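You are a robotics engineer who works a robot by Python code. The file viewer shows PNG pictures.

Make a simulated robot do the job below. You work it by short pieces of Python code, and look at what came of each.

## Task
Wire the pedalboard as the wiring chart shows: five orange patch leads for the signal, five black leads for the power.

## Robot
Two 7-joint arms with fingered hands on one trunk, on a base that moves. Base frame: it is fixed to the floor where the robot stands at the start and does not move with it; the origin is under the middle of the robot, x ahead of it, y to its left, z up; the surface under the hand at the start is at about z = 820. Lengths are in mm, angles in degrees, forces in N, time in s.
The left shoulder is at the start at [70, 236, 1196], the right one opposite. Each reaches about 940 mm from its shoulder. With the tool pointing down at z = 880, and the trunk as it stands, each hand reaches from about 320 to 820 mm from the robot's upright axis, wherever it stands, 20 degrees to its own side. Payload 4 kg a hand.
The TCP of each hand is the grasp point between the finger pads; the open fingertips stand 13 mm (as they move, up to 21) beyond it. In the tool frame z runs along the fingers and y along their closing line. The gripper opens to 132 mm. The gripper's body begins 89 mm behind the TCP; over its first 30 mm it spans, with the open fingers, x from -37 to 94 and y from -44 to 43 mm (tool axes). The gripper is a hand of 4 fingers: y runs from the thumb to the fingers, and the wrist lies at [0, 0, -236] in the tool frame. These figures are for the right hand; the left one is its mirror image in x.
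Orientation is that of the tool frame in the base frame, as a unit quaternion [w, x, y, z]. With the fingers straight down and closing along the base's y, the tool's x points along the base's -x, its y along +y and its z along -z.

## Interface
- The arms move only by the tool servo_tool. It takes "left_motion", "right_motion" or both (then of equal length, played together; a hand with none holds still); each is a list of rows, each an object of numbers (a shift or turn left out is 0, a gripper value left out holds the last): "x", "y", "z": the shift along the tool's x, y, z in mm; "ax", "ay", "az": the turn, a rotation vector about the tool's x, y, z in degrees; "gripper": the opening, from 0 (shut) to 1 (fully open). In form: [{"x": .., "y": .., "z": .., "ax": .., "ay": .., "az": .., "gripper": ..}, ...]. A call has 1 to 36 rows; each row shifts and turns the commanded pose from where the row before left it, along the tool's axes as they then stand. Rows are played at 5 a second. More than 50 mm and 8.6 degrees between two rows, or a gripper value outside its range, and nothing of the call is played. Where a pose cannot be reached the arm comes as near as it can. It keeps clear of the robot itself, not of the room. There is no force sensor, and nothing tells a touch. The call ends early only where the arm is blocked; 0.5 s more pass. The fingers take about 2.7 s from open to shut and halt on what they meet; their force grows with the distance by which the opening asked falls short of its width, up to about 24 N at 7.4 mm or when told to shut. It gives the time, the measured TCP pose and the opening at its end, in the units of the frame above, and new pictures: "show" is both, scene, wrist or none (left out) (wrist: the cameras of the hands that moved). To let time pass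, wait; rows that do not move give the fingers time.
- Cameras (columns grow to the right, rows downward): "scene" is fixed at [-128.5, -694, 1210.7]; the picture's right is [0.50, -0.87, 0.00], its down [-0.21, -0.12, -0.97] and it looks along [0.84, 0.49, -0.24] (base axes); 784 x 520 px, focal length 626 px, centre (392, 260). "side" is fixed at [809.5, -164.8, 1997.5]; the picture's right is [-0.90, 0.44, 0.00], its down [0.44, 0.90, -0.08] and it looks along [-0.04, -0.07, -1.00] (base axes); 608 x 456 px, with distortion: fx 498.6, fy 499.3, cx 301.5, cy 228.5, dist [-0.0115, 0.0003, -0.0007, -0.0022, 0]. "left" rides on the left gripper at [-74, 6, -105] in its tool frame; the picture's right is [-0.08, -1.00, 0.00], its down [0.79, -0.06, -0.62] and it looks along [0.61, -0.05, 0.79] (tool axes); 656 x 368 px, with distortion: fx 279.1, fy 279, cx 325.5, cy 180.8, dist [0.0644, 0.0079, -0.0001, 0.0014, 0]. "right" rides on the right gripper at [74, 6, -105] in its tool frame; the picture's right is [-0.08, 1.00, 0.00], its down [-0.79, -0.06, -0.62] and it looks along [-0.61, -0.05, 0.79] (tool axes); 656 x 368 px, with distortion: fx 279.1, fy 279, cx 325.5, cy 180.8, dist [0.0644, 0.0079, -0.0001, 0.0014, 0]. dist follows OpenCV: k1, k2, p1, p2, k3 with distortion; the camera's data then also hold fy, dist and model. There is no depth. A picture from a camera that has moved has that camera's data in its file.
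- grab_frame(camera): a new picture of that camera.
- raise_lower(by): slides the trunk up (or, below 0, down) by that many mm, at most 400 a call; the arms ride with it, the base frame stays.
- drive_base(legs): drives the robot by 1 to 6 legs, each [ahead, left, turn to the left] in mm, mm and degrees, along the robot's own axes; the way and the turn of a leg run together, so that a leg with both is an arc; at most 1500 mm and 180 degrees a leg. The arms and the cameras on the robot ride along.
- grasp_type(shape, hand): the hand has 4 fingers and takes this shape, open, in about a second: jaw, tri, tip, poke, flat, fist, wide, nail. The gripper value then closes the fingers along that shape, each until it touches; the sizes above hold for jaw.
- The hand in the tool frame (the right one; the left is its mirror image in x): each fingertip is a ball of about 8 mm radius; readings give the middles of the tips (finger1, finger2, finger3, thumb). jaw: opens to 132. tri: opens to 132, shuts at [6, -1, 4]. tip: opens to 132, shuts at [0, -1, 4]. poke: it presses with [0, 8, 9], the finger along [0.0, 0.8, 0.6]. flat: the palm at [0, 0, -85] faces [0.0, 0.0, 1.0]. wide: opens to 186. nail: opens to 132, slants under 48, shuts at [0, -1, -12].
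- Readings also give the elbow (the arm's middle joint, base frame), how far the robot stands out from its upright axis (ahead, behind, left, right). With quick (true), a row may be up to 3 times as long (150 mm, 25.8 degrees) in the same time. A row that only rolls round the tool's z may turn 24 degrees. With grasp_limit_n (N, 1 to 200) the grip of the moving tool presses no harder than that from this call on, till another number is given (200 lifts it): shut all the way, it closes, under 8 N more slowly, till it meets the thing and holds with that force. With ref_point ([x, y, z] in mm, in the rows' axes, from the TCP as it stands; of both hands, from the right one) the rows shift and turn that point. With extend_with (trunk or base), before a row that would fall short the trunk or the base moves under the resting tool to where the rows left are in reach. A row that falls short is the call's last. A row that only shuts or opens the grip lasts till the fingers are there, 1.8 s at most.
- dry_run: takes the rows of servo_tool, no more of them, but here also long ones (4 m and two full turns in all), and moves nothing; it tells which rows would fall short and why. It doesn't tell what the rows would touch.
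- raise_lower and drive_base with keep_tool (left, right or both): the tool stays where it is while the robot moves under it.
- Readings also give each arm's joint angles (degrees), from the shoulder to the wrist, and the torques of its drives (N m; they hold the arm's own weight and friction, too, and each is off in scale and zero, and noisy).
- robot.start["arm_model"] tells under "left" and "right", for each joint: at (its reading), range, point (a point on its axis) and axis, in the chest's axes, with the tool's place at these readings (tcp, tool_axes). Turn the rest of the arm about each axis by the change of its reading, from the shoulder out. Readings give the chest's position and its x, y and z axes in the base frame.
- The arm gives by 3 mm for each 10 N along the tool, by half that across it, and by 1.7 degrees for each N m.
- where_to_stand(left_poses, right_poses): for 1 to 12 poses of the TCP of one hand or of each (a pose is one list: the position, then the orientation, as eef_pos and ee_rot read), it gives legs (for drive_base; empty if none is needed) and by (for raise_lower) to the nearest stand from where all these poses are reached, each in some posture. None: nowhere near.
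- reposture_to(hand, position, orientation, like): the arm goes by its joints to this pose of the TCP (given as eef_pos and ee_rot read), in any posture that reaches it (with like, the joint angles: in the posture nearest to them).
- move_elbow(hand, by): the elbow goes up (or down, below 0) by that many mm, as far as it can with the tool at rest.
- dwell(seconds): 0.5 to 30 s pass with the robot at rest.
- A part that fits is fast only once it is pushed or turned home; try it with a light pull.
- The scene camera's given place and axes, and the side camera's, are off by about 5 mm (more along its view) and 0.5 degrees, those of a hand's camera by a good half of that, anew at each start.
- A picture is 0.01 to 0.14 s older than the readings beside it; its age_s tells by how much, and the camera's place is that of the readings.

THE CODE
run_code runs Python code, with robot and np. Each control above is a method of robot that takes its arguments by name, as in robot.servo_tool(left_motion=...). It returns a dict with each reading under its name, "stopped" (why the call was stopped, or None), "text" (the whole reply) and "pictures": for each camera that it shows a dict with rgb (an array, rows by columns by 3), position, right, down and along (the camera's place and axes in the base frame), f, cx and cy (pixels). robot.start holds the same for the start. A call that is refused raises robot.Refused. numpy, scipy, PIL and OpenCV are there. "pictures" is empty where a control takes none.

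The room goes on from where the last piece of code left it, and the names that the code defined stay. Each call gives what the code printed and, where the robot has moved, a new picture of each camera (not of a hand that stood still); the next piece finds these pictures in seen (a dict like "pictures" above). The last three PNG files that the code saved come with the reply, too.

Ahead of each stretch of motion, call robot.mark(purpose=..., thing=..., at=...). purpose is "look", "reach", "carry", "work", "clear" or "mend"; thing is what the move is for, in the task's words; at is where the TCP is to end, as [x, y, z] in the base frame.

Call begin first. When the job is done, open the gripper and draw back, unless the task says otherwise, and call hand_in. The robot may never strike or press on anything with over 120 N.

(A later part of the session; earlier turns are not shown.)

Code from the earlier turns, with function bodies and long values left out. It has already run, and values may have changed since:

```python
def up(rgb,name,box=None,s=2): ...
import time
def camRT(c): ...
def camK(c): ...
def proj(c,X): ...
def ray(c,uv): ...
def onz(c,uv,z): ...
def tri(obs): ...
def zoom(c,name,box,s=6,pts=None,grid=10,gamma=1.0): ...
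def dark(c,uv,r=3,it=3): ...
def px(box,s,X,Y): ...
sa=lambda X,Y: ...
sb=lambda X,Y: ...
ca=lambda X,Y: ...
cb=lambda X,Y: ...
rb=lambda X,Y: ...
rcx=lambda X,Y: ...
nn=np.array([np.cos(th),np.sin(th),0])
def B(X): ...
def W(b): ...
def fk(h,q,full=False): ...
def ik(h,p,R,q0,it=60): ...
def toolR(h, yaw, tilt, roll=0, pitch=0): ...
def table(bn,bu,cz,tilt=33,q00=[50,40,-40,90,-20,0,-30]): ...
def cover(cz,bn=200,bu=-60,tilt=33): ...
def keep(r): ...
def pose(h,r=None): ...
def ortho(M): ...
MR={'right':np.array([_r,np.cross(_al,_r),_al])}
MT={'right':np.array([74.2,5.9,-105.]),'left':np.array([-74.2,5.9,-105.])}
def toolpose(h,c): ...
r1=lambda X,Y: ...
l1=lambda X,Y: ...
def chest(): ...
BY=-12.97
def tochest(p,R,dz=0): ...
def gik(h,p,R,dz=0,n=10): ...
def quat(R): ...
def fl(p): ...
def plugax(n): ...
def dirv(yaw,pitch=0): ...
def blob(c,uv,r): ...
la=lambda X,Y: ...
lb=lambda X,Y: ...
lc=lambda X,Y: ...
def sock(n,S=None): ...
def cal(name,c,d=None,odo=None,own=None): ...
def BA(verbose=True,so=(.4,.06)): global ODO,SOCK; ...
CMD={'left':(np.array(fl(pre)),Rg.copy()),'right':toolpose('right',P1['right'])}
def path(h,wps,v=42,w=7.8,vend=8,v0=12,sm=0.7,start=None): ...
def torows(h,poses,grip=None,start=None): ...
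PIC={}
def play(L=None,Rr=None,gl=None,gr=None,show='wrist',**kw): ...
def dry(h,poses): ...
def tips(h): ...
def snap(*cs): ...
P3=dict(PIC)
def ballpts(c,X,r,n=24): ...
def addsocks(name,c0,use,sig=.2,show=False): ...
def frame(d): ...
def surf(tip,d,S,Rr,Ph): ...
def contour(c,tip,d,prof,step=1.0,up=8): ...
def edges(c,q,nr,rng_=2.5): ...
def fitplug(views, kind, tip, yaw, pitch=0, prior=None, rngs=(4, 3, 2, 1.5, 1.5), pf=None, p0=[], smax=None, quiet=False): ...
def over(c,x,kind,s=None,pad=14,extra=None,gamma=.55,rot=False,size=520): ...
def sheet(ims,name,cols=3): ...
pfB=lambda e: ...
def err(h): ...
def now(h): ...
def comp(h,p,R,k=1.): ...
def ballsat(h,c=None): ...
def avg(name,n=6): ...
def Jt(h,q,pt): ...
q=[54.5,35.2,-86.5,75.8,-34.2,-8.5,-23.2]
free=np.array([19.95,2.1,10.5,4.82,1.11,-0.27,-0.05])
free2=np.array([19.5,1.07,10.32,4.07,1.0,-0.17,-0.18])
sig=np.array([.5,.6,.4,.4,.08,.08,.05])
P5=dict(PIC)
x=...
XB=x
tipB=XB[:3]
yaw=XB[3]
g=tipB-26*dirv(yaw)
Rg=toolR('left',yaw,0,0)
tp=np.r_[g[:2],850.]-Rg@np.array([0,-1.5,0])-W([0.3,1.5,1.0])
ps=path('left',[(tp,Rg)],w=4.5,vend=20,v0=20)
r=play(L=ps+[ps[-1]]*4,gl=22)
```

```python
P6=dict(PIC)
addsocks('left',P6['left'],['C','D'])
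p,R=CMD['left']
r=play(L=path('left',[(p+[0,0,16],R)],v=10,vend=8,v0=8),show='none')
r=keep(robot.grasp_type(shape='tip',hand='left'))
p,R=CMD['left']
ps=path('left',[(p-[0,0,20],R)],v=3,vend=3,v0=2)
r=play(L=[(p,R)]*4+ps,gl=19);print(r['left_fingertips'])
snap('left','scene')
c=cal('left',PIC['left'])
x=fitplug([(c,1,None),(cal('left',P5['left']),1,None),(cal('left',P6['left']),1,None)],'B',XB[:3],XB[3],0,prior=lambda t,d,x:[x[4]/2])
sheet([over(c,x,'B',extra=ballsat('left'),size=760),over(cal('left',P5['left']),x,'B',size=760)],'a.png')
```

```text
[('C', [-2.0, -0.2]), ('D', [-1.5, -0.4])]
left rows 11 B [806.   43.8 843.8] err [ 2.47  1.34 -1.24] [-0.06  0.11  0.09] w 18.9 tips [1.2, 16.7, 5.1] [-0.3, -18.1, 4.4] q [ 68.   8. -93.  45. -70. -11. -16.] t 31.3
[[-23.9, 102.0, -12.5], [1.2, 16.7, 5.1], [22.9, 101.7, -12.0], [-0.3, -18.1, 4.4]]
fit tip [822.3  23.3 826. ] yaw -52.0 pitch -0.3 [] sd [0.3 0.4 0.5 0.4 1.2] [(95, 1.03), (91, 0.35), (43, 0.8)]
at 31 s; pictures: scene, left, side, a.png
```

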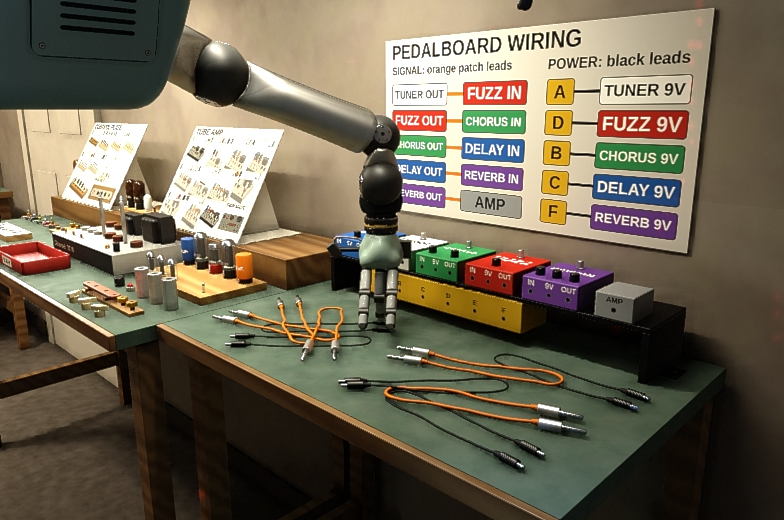

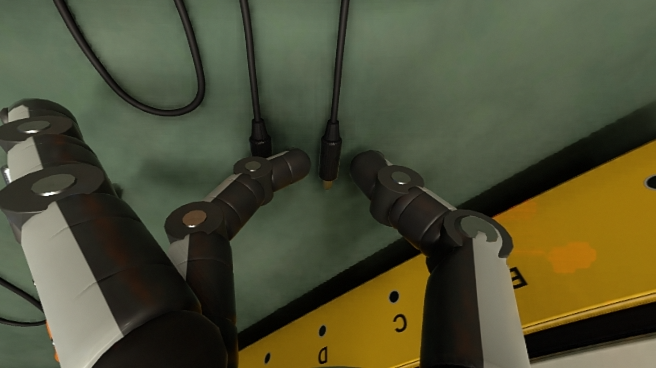

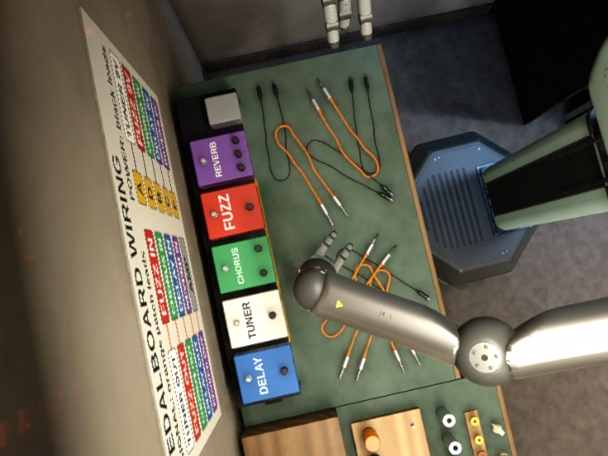

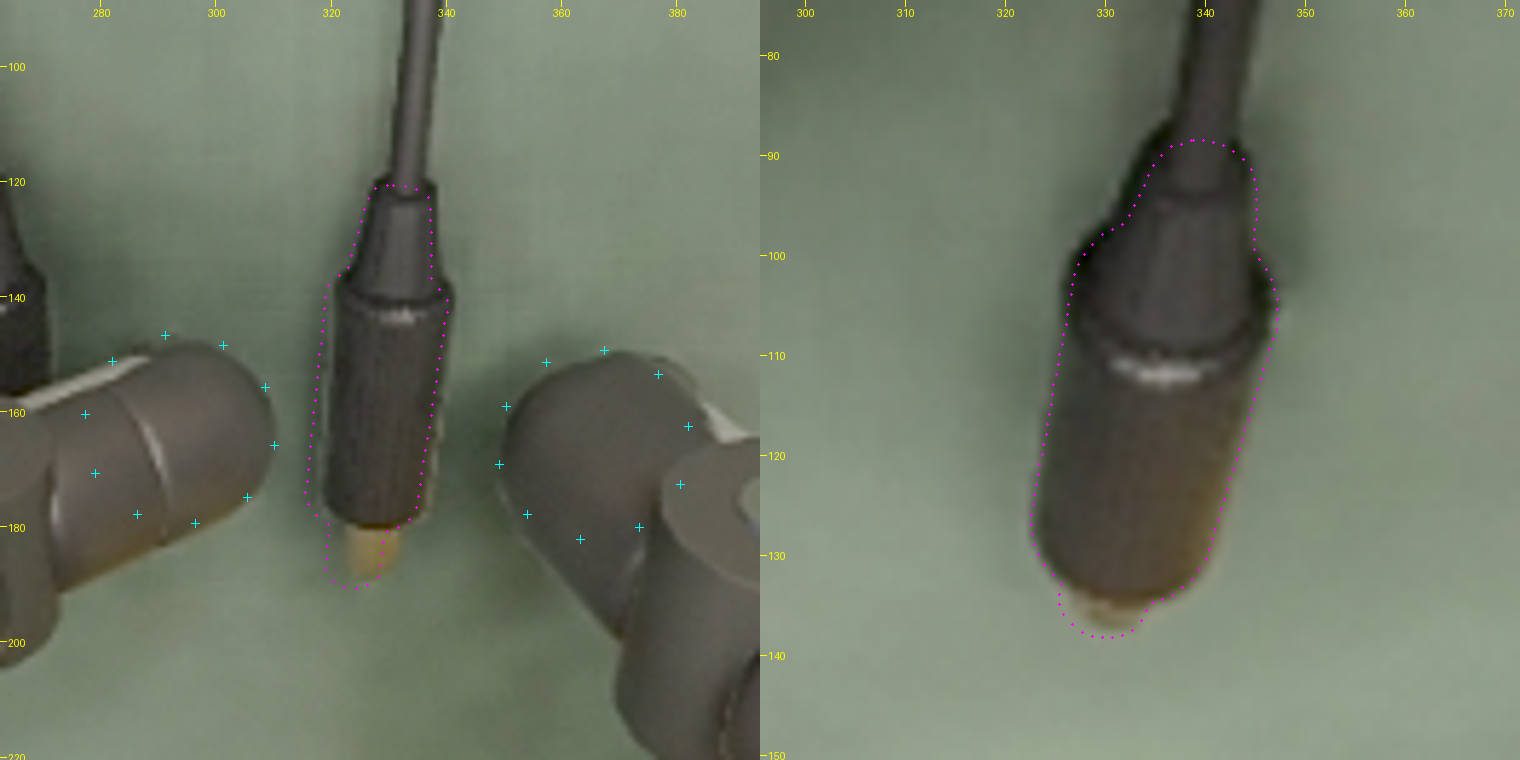

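```python
def camat(h,p,R,c0=None):
    c=dict(c0 or PIC[h]);Rc=MR[h]@R.T;c.update(position=p+R@MT[h],right=Rc[0],down=Rc[1],along=Rc[2]);return cal(h,c)
p,R=CMD['left'];off=W([0.5,1.2,0.8])
c=camat('left',p+off,R)
x=fitplug([(c,1,None)],'B',XB[:3],XB[3],0,prior=lambda t,d,x:[x[4]/1,(t[2]-826.4)/.3])
print('plug tip in tool',(R.T@(x[:3]-p-off)).round(1))
g=x[:3]-26*dirv(x[3]);Rg=toolR('left',x[3],0,-1.0)
tp=np.r_[g[:2],832.0]-Rg@np.array([0,-1.5,0])-off
print(B(tp-p))
r=play(L=path('left',[(tp,Rg)],v=5,vend=2,v0=4));print(r['left_fingertips'],r['left_joint torques'])
snap('left','scene')
zoom(PIC['left'],'a.png',(260,110,410,210),10,gamma=.55)
```

```text
fit tip [821.9  24.4 826.4] yaw -50.0 pitch 0.2 [] sd [0.2 0.3 0.3 0.4 0.9] [(136, 0.31)]
plug tip in tool [26.2 -1.5 19.4]
[ -0.0229583   -0.31254816 -13.82617861]
left rows 4 B [805.1  42.4 833.7] err [1.65 0.2  2.56] [ 0.14 -0.05  0.03] w 19.7 tips [1.2, 16.7, 5.1] [-0.3, -18.1, 4.4] q [ 67.   7. -93.  43. -68. -12. -16.] t 32.6
[[-23.9, 102.0, -12.5], [1.2, 16.7, 5.1], [22.9, 101.7, -12.0], [-0.3, -18.1, 4.4]] [19.29, -1.77, 6.31, 2.9, 0.03, -0.05, -0.08]
at 33 s; pictures: scene, left, side, a.png
```

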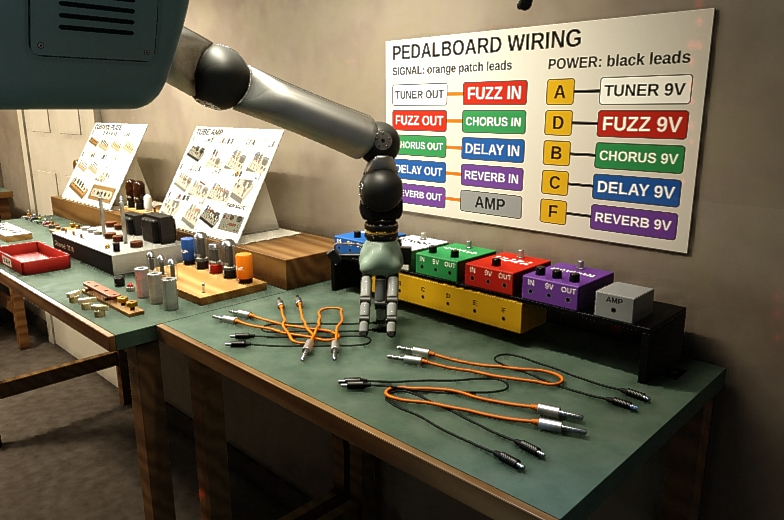

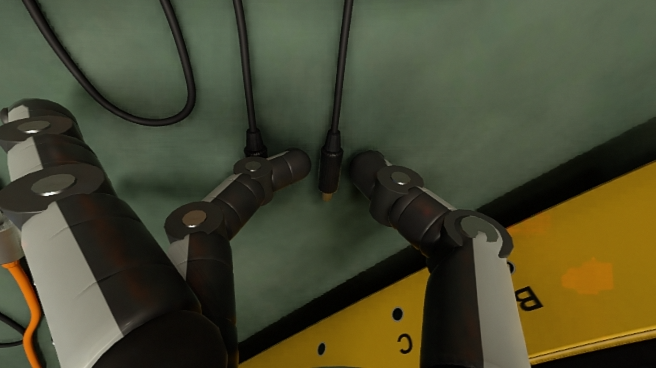

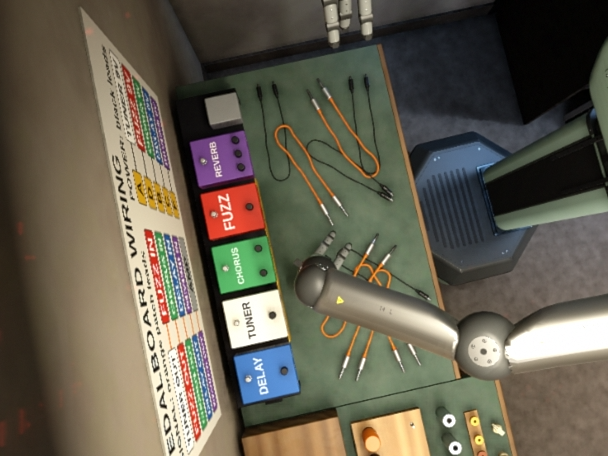

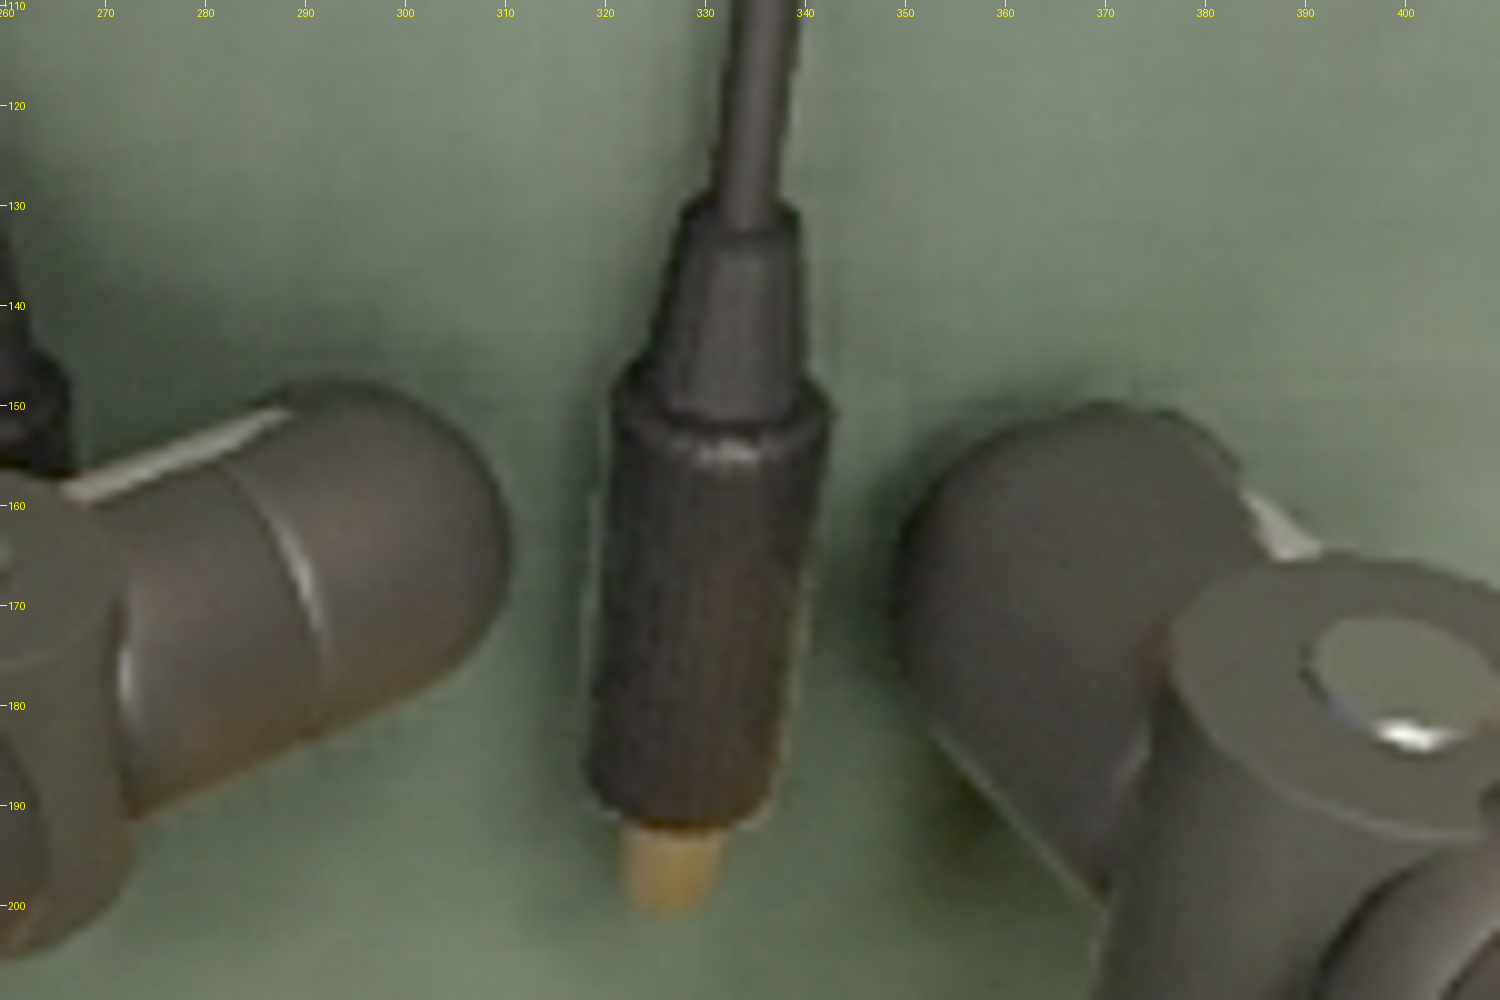

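```python
XB=x.copy();p,R=CMD['left']
c=camat('left',p+off,R)
x=fitplug([(c,1,None)],'B',XB[:3]-[0,0,3],XB[3],0,prior=lambda t,d,x:[x[4]/1,((t-XB[:3])@dirv(XB[3]))/.3])
print('plug tip in tool',(R.T@(x[:3]-p-off)).round(1))
r=play(L=[(p,R)]*3,gl=0,grasp_limit_n=8);print(r['left_fingertips'],r['left_joint torques'])
snap('left','scene')
zoom(PIC['left'],'a.png',(260,110,410,210),10,gamma=.55)
```

```text
fit tip [821.6  24.2 823. ] yaw -50.7 pitch 0.0 [] sd [0.2 0.3 0.5 0.4 0.9] [(139, 0.33)]
plug tip in tool [26. -1.  9.]
left rows 3 B [805.7  42.4 833.4] err [2.18 0.18 2.25] [ 0.23 -0.12  0.06] w 8.3 tips [0.0, 8.9, 4.1] [0.3, -12.4, 2.6] q [ 67.   7. -93.  44. -68. -13. -16.] t 33.9
[[-22.5, 98.6, -7.3], [0.0, 8.9, 4.1], [23.2, 98.3, -8.5], [0.3, -12.4, 2.6]] [20.09, -1.72, 6.54, 2.78, 0.1, -0.29, -0.11]
at 34 s; pictures: scene, left, side, a.png
```

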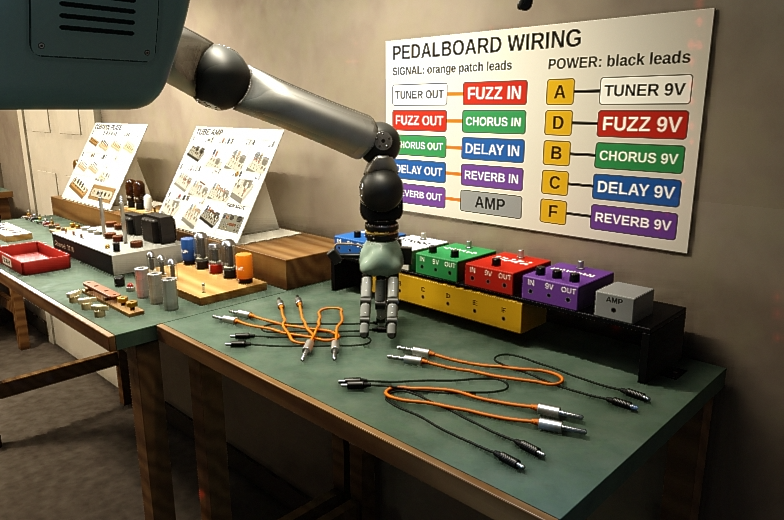

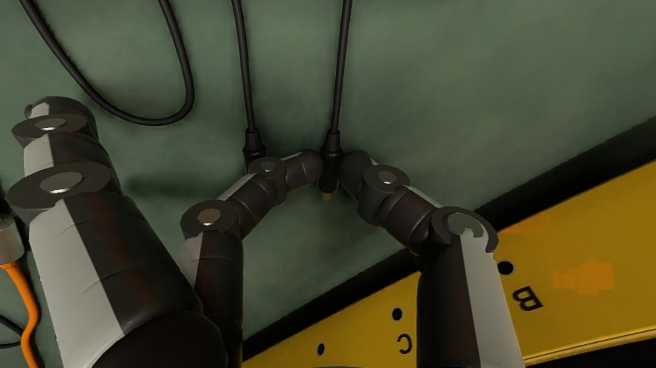

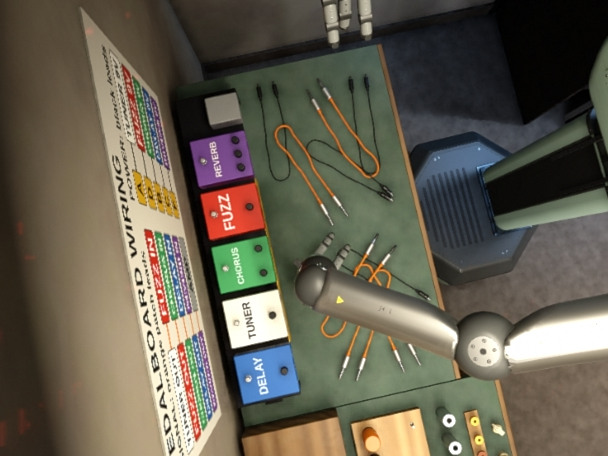

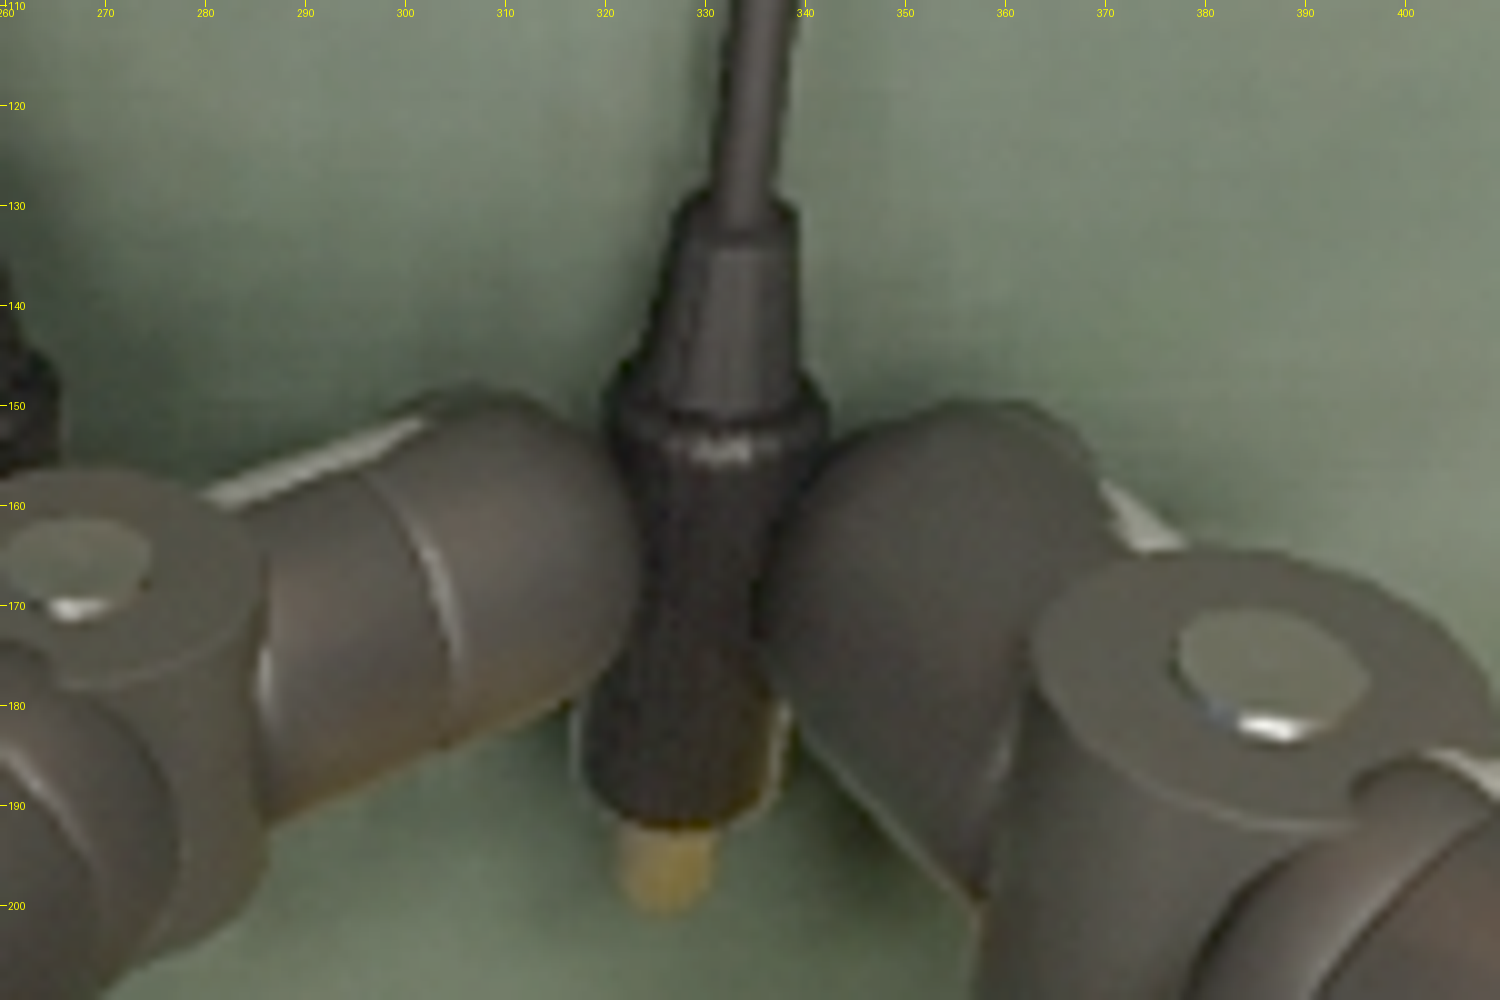

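```python
robot.mark(purpose='carry',thing='black power lead to DELAY 9V',at=fl(sock('DELAY_9V')-25*nn))
p,R=CMD['left']
r=play(L=path('left',[(p+[0,0,28],R)],v=8,vend=6,v0=4));print(r['left_joint torques'],r['left_fingertips'])
snap('left','scene')
sheet([zoom(PIC['left'],None,(275,105,395,225),6.4,gamma=.55),zoom(PIC['scene'],None,(350,280,410,340),12.8,gamma=.6)],'a.png')
```

```text
left rows 4 B [804.7  43.2 859.3] err [1.21 1.   0.08] [0.26 0.14 0.15] w 6.7 tips [-1.0, 9.4, 4.1] [0.3, -12.4, 2.6] q [ 68.  10. -92.  49. -72. -14. -13.] t 35.2
[24.1, -2.16, 7.76, 2.69, -0.03, -0.37, -0.22] [[-22.7, 90.8, -3.4], [-1.0, 9.4, 4.1], [22.9, 88.9, -1.6], [0.3, -12.4, 2.6]]
at 37 s; pictures: scene, left, side, a.png
```

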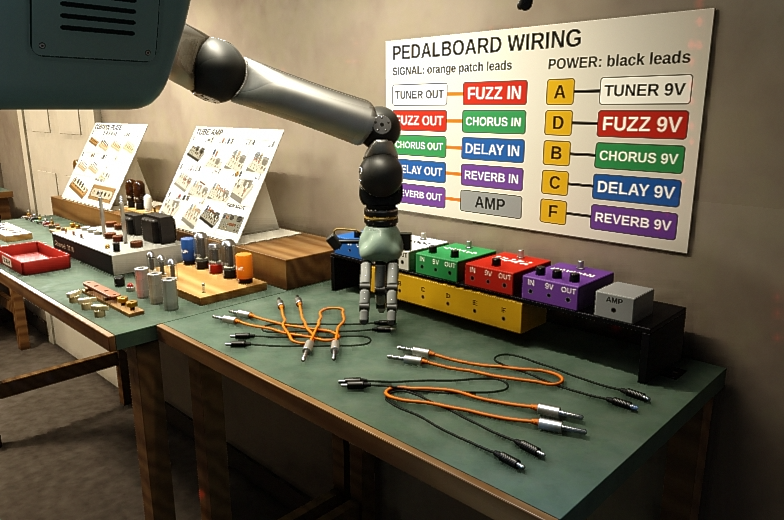

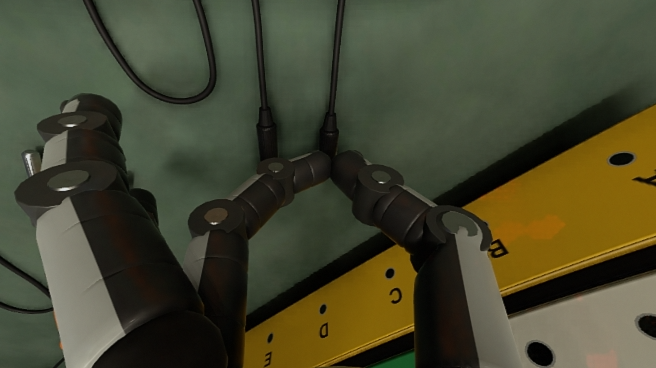

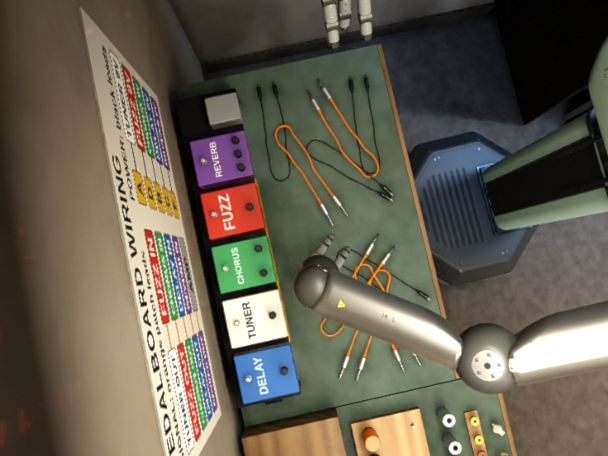

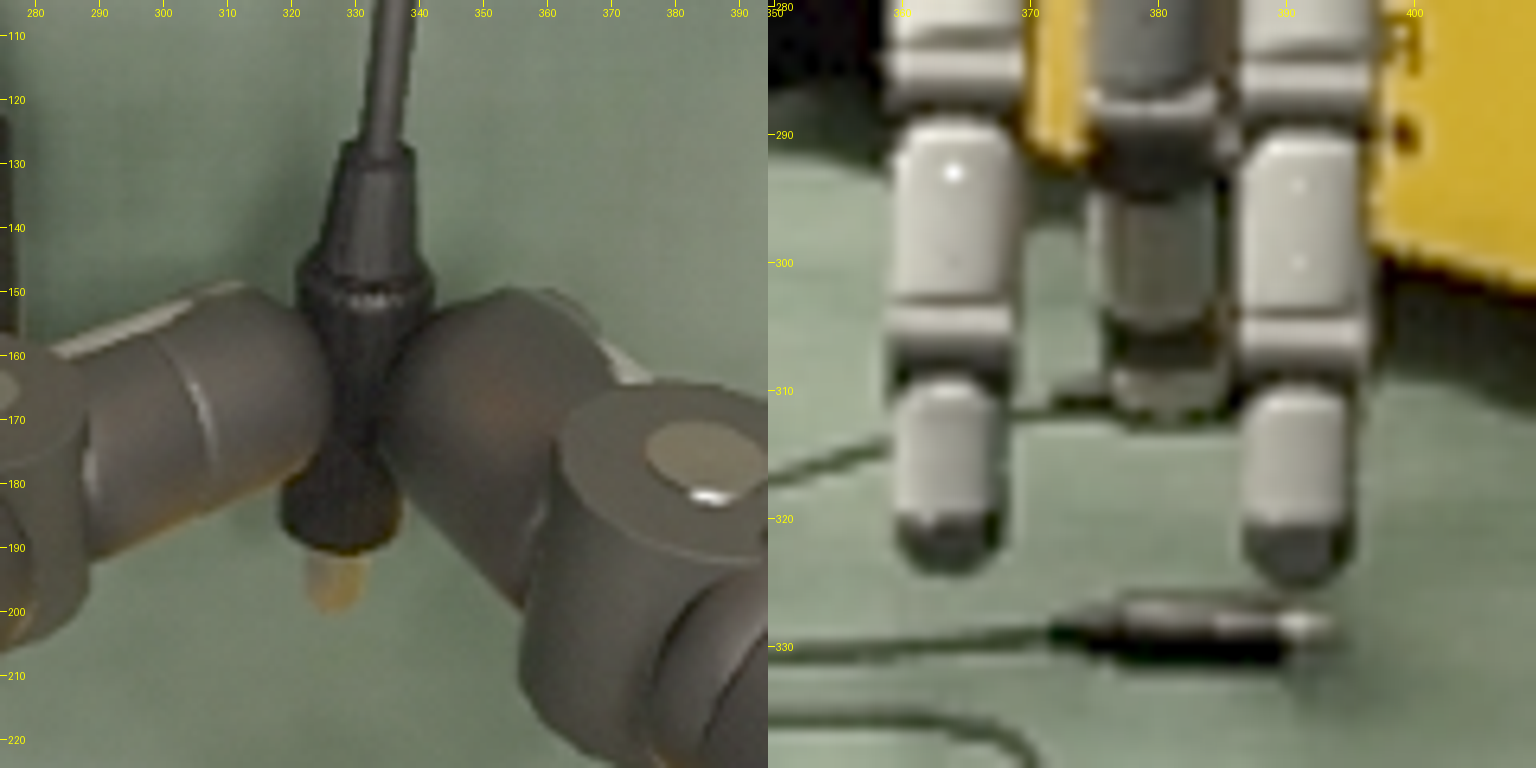

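```python
HIST=[]
snap('left','scene','side');P7=dict(PIC)
p,R=CMD['left'];c=camat('left',p+off,R)
xa=fitplug([(c,1,lambda q,S:(S>22))],'B',XB[:3],XB[3],0,prior=lambda t,d,x:[x[4]/1,(t[2]-826.4)/.3],rngs=(6,4,3,2,1.5))
sheet([over(c,xa,'B',pad=50,size=760),zoom(PIC['scene'],None,(350,290,410,350),12.7,gamma=.6)],'a.png')
# finger joints in the tool frame from the joint discs
def ontoolx(h,uv,x0):
    c=camat(h,np.zeros(3),np.eye(3),P3['left']);t,v=ray(c,uv);return (t+v[0]*(x0-t[0])/v[0][0]).round(1)
for nm,uv,x0 in [('tip f DIP',(251,166),-9),('tip f PIP',(190,218),-10),('tip t DIP',(400,178),-10),('tip t PIP',(479,229),-11),('nail f DIP',(233,174),-9),('nail f PIP',(153,229),-10),('nail t DIP',(431,184),-10),('nail t PIP',(514,240),-11),('unused DIP',(28,128),-32),('unused PIP',(43,188),-33),('nail f ball',(287,185),0),('nail t ball',(375.5,191),0),('nail f edge',(300,169),0),('nail t edge',(360.5,172),0)]: print(nm,ontoolx('left',uv,x0))
```

```text
fit tip [822.6  22.8 826.4] yaw -49.8 pitch 0.0 [] sd [0.5 0.5 0.3 0.9 1. ] [(59, 0.24)]
tip f DIP [ -9.   32.5 -13.5]
tip f PIP [-10.   44.7 -44.5]
tip t DIP [-10.  -28.1 -17. ]
tip t PIP [-11.  -47.8 -43.7]
nail f DIP [ -9.   38.2 -19.5]
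nail f PIP [-10.   53.2 -49.5]
nail t DIP [-10.  -39.9 -19.8]
nail t PIP [-11.  -56.9 -47.5]
unused DIP [-32.   84.9 -34.3]
unused PIP [-33.   63.3 -59.2]
nail f ball [  0.   18.1 -13.4]
nail t ball [  0.  -20.4 -14. ]
nail f edge [ 0.  13.3 -1.1]
nail t edge [  0.  -15.2  -0.6]
at 37 s; pictures: a.png
```

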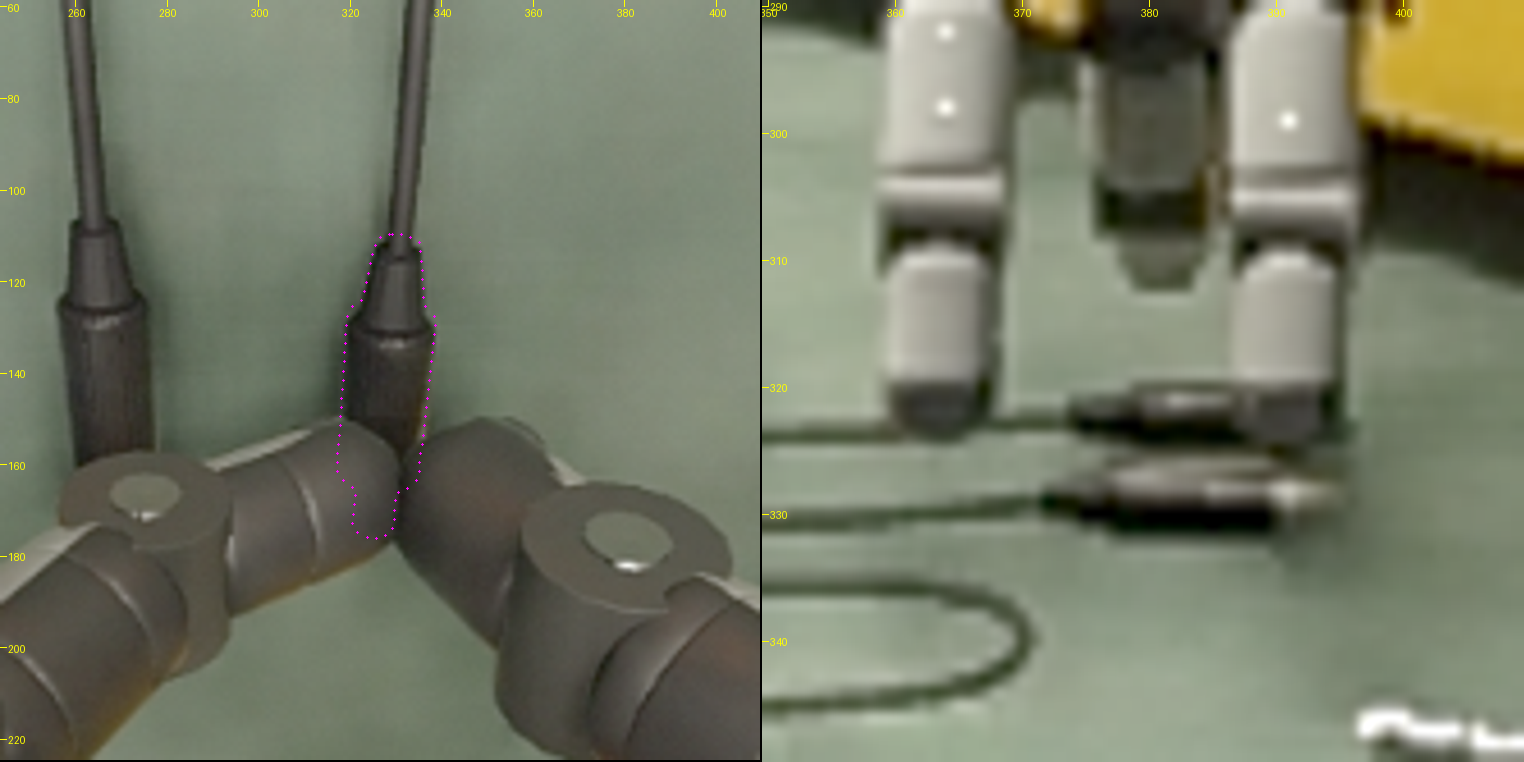

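```python
robot.mark(purpose='mend',thing='black power lead, plug slipped from the pinch',at=fl(xa[:3]-27*dirv(xa[3])))
r=keep(robot.grasp_type(shape='nail',hand='left'))
NP=np.array([0,-1.3,-8.3])
g=xa[:3]-27*dirv(xa[3]);Rg=toolR('left',xa[3],12,4)
tp=g-Rg@NP-off
p,R=CMD['left']
ps=path('left',[(p+[0,0,-2],Rg),(tp+[0,0,12],Rg)],v=4,w=1.6,vend=3,v0=3)
r=play(L=ps,gl=19,grasp_limit_n=200);print(r['left_fingertips'],r['left_joint torques'])
snap('left','scene');p,R=CMD['left'];c=camat('left',p+off,R)
x=fitplug([(c,1,None)],'B',xa[:3],xa[3],0,prior=lambda t,d,x:[x[4]/1,(t[2]-826.4)/.3])
print('plug tip in tool',(R.T@(x[:3]-p-off)).round(1))
sheet([over(c,x,'B',pad=40,size=760),zoom(PIC['scene'],None,(340,280,410,350),10.8,gamma=.6)],'a.png')
```

```text
left rows 15 B [805.1  40.6 828.5] err [ 0.72  0.82 -1.11] [ 0.08 -0.07  0.11] w 18.5 tips [0.6, 17.1, -11.6] [0.1, -18.6, -11.4] q [ 62.  19. -88.  58. -58. -11. -18.] t 41.0
[[-23.2, 100.6, -10.7], [0.6, 17.1, -11.6], [22.8, 99.8, -9.7], [0.1, -18.6, -11.4]] [22.36, -0.89, 8.77, 3.46, 0.42, -0.42, -0.08]
fit tip [822.9  21.1 826.4] yaw -50.8 pitch -0.2 [] sd [0.3 0.4 0.3 0.4 0.8] [(116, 0.33)]
plug tip in tool [25.4 -1.2  9.4]
at 41 s; pictures: scene, left, side, a.png
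```

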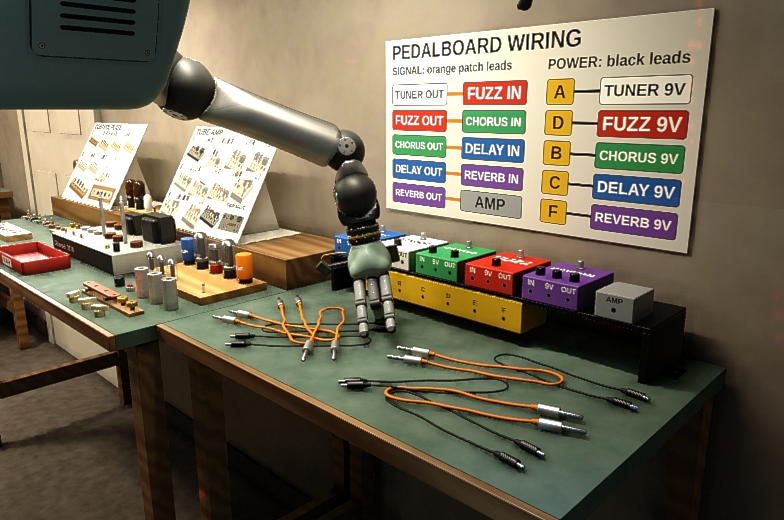

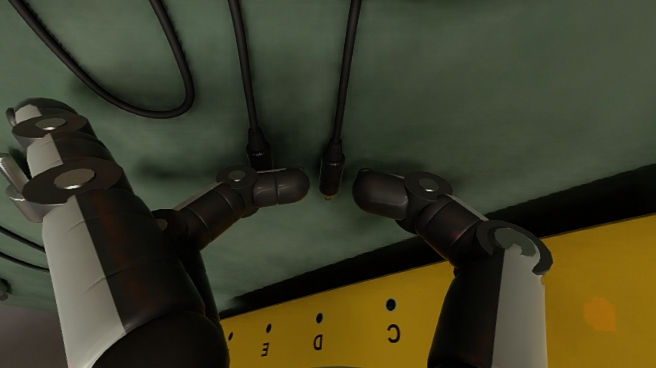

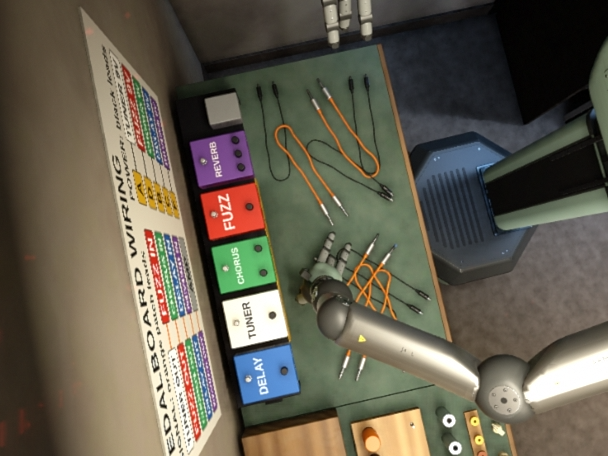

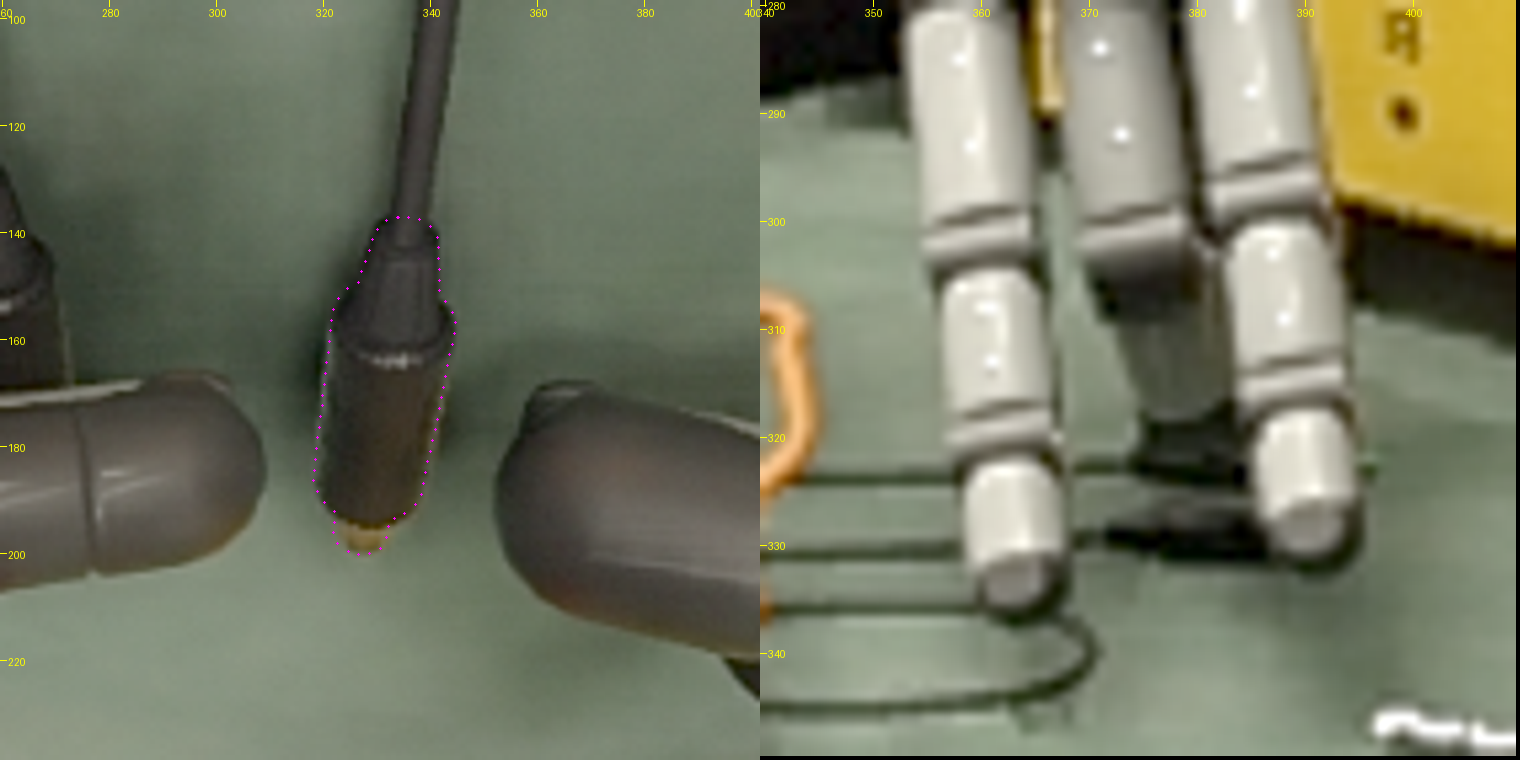

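```python
XB=x.copy()
g=x[:3]-27*dirv(x[3]);Rg=toolR('left',x[3],12,4);tp=g-Rg@NP-off-[0,0,2.0]
r=play(L=path('left',[(tp,Rg)],v=5,vend=2,v0=4));print(r['left_joint torques']);snap('left');A1=PIC['left']
r=play(L=[(tp,Rg)]*2,gl=0,grasp_limit_n=12);print(r['left_joint torques']);snap('left');A2=PIC['left']
robot.mark(purpose='carry',thing='black power lead to DELAY 9V',at=fl(sock('DELAY_9V')-25*nn))
r=play(L=path('left',[(tp+[0,0,26],Rg)],v=8,vend=6,v0=4));print(r['left_fingertips']);A3=PIC['left']
time.sleep(1.5);snap('left','scene');A4=PIC['left']
sheet([zoom(a,None,(280,130,380,230),6,gamma=.5) for a in (A1,A2,A3,A4)],'a.png',2)
```

```text
left rows 4 B [805.1  38.4 819.4] err [0.07 0.11 3.8 ] [-0.17  0.2   0.08] w 19.4 tips [0.3, 16.6, -11.3] [0.1, -18.6, -11.4] q [ 62.  18. -88.  54. -58.  -9. -20.] t 42.4
[19.54, -1.53, 6.4, 2.84, 0.12, -0.44, -0.18]
left rows 2 B [804.6  38.7 821. ] err [-0.39  0.38  5.4 ] [-0.27  0.24 -0.05] w 6.5 tips [0.2, 10.2, -11.4] [0.1, -11.8, -12.2] q [ 62.  18. -88.  54. -58.  -9. -20.] t 43.9
[19.2, 0.1, 6.76, 1.96, 0.37, -0.99, -0.13]
left rows 4 B [804.2  36.9 841.6] err [-0.84 -1.36 -0.02] [0.08 0.02 0.03] w 4.5 tips [0.1, 10.8, -11.6] [0.1, -11.8, -12.2] q [ 64.  20. -89.  60. -59. -10. -16.] t 45.8
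[[-23.5, 79.7, 1.5], [0.1, 10.8, -11.6], [23.1, 79.5, 2.6], [0.1, -11.8, -12.2]]
at 46 s; pictures: scene, left, side, a.png
```

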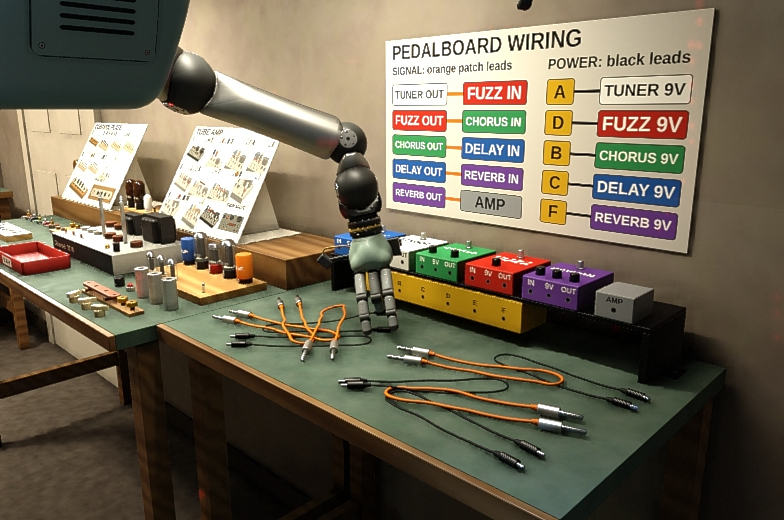

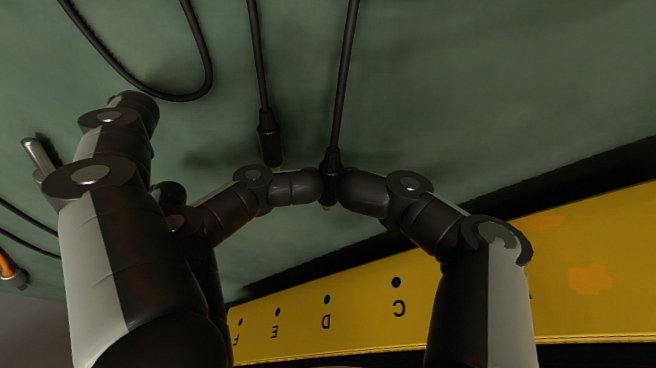

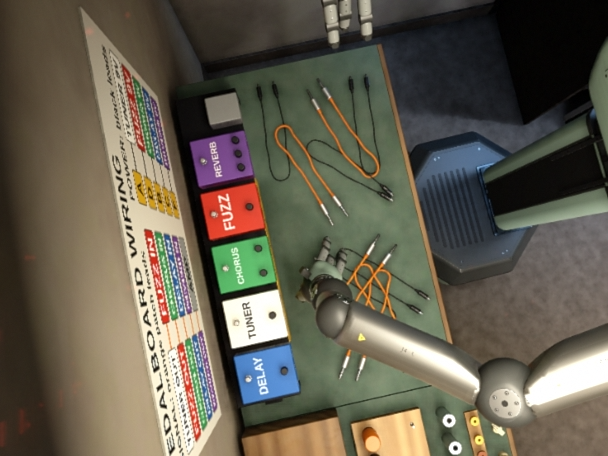

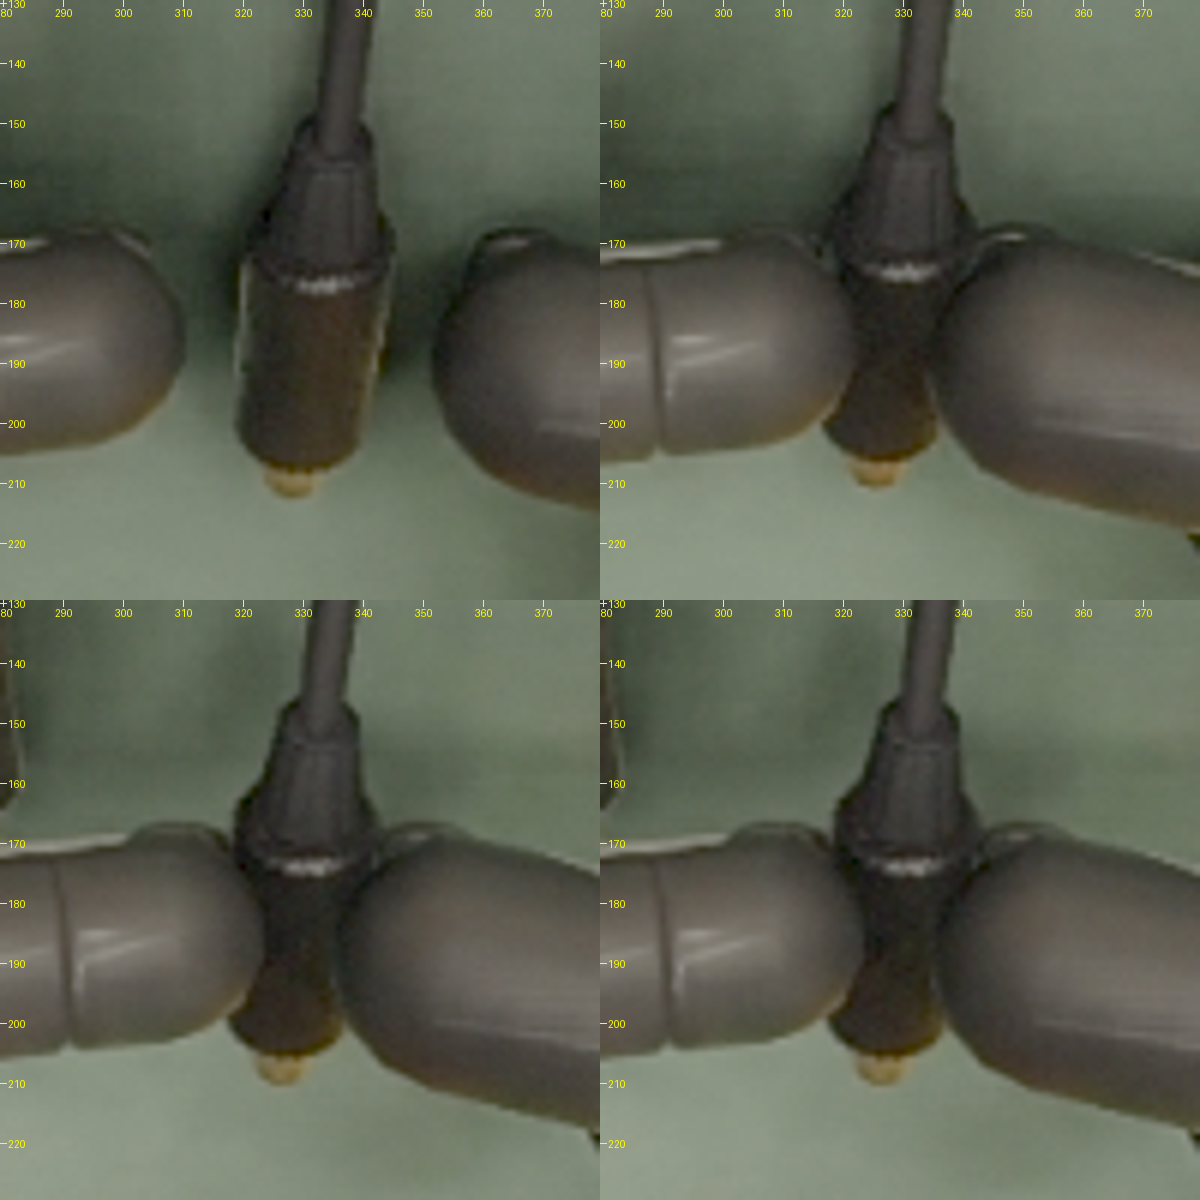

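```python
p,R=CMD['left']
r=play(L=path('left',[(p+[0,0,10],R)],v=3,vend=3,v0=3),grasp_limit_n=5);print(r['left_fingertips']);A1=PIC['left']
r=keep(robot.dwell(seconds=1.5));print(r['left_gripper_width'],r['left_fingertips'])
r=play(L=path('left',[(p+[0,0,20],R)],v=3,vend=3,v0=3),grasp_limit_n=22);print(r['left_fingertips']);A2=PIC['left']
r=keep(robot.dwell(seconds=2));print(r['left_gripper_width'],r['left_fingertips'])
snap('left','scene');A3=PIC['left']
sheet([zoom(a,None,(280,130,380,230),5,gamma=.5) for a in (A1,A2,A3)],'a.png',3)
```

```text
left rows 4 B [803.7  38.3 851.5] err [-1.31 -0.01 -0.13] [ 0.11 -0.01  0.17] w 5.3 tips [-0.2, 10.3, -11.0] [0.1, -11.8, -12.2] q [ 65.  20. -89.  61. -60. -10. -16.] t 47.1
[[-23.1, 90.7, -2.3], [-0.2, 10.3, -11.0], [24.2, 90.5, -2.4], [0.1, -11.8, -12.2]]
5.4 [[-23.1, 90.7, -2.3], [-0.2, 10.3, -11.0], [24.2, 90.5, -2.4], [0.1, -11.8, -12.2]]
left rows 4 B [805.4  38.4 861.5] err [ 0.41  0.16 -0.1 ] [-0.05  0.06  0.15] w 4.9 tips [-0.2, 10.3, -11.0] [0.1, -11.8, -12.2] q [ 66.  21. -88.  63. -62. -10. -15.] t 49.6
[[-22.6, 77.5, 3.2], [-0.2, 10.3, -11.0], [23.4, 81.0, 2.0], [0.1, -11.8, -12.2]]
4.8 [[-22.6, 77.5, 3.2], [-0.2, 10.3, -11.0], [22.7, 78.3, 4.4], [0.1, -11.8, -12.2]]
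at 52 s; pictures: scene, left, side, a.png
```

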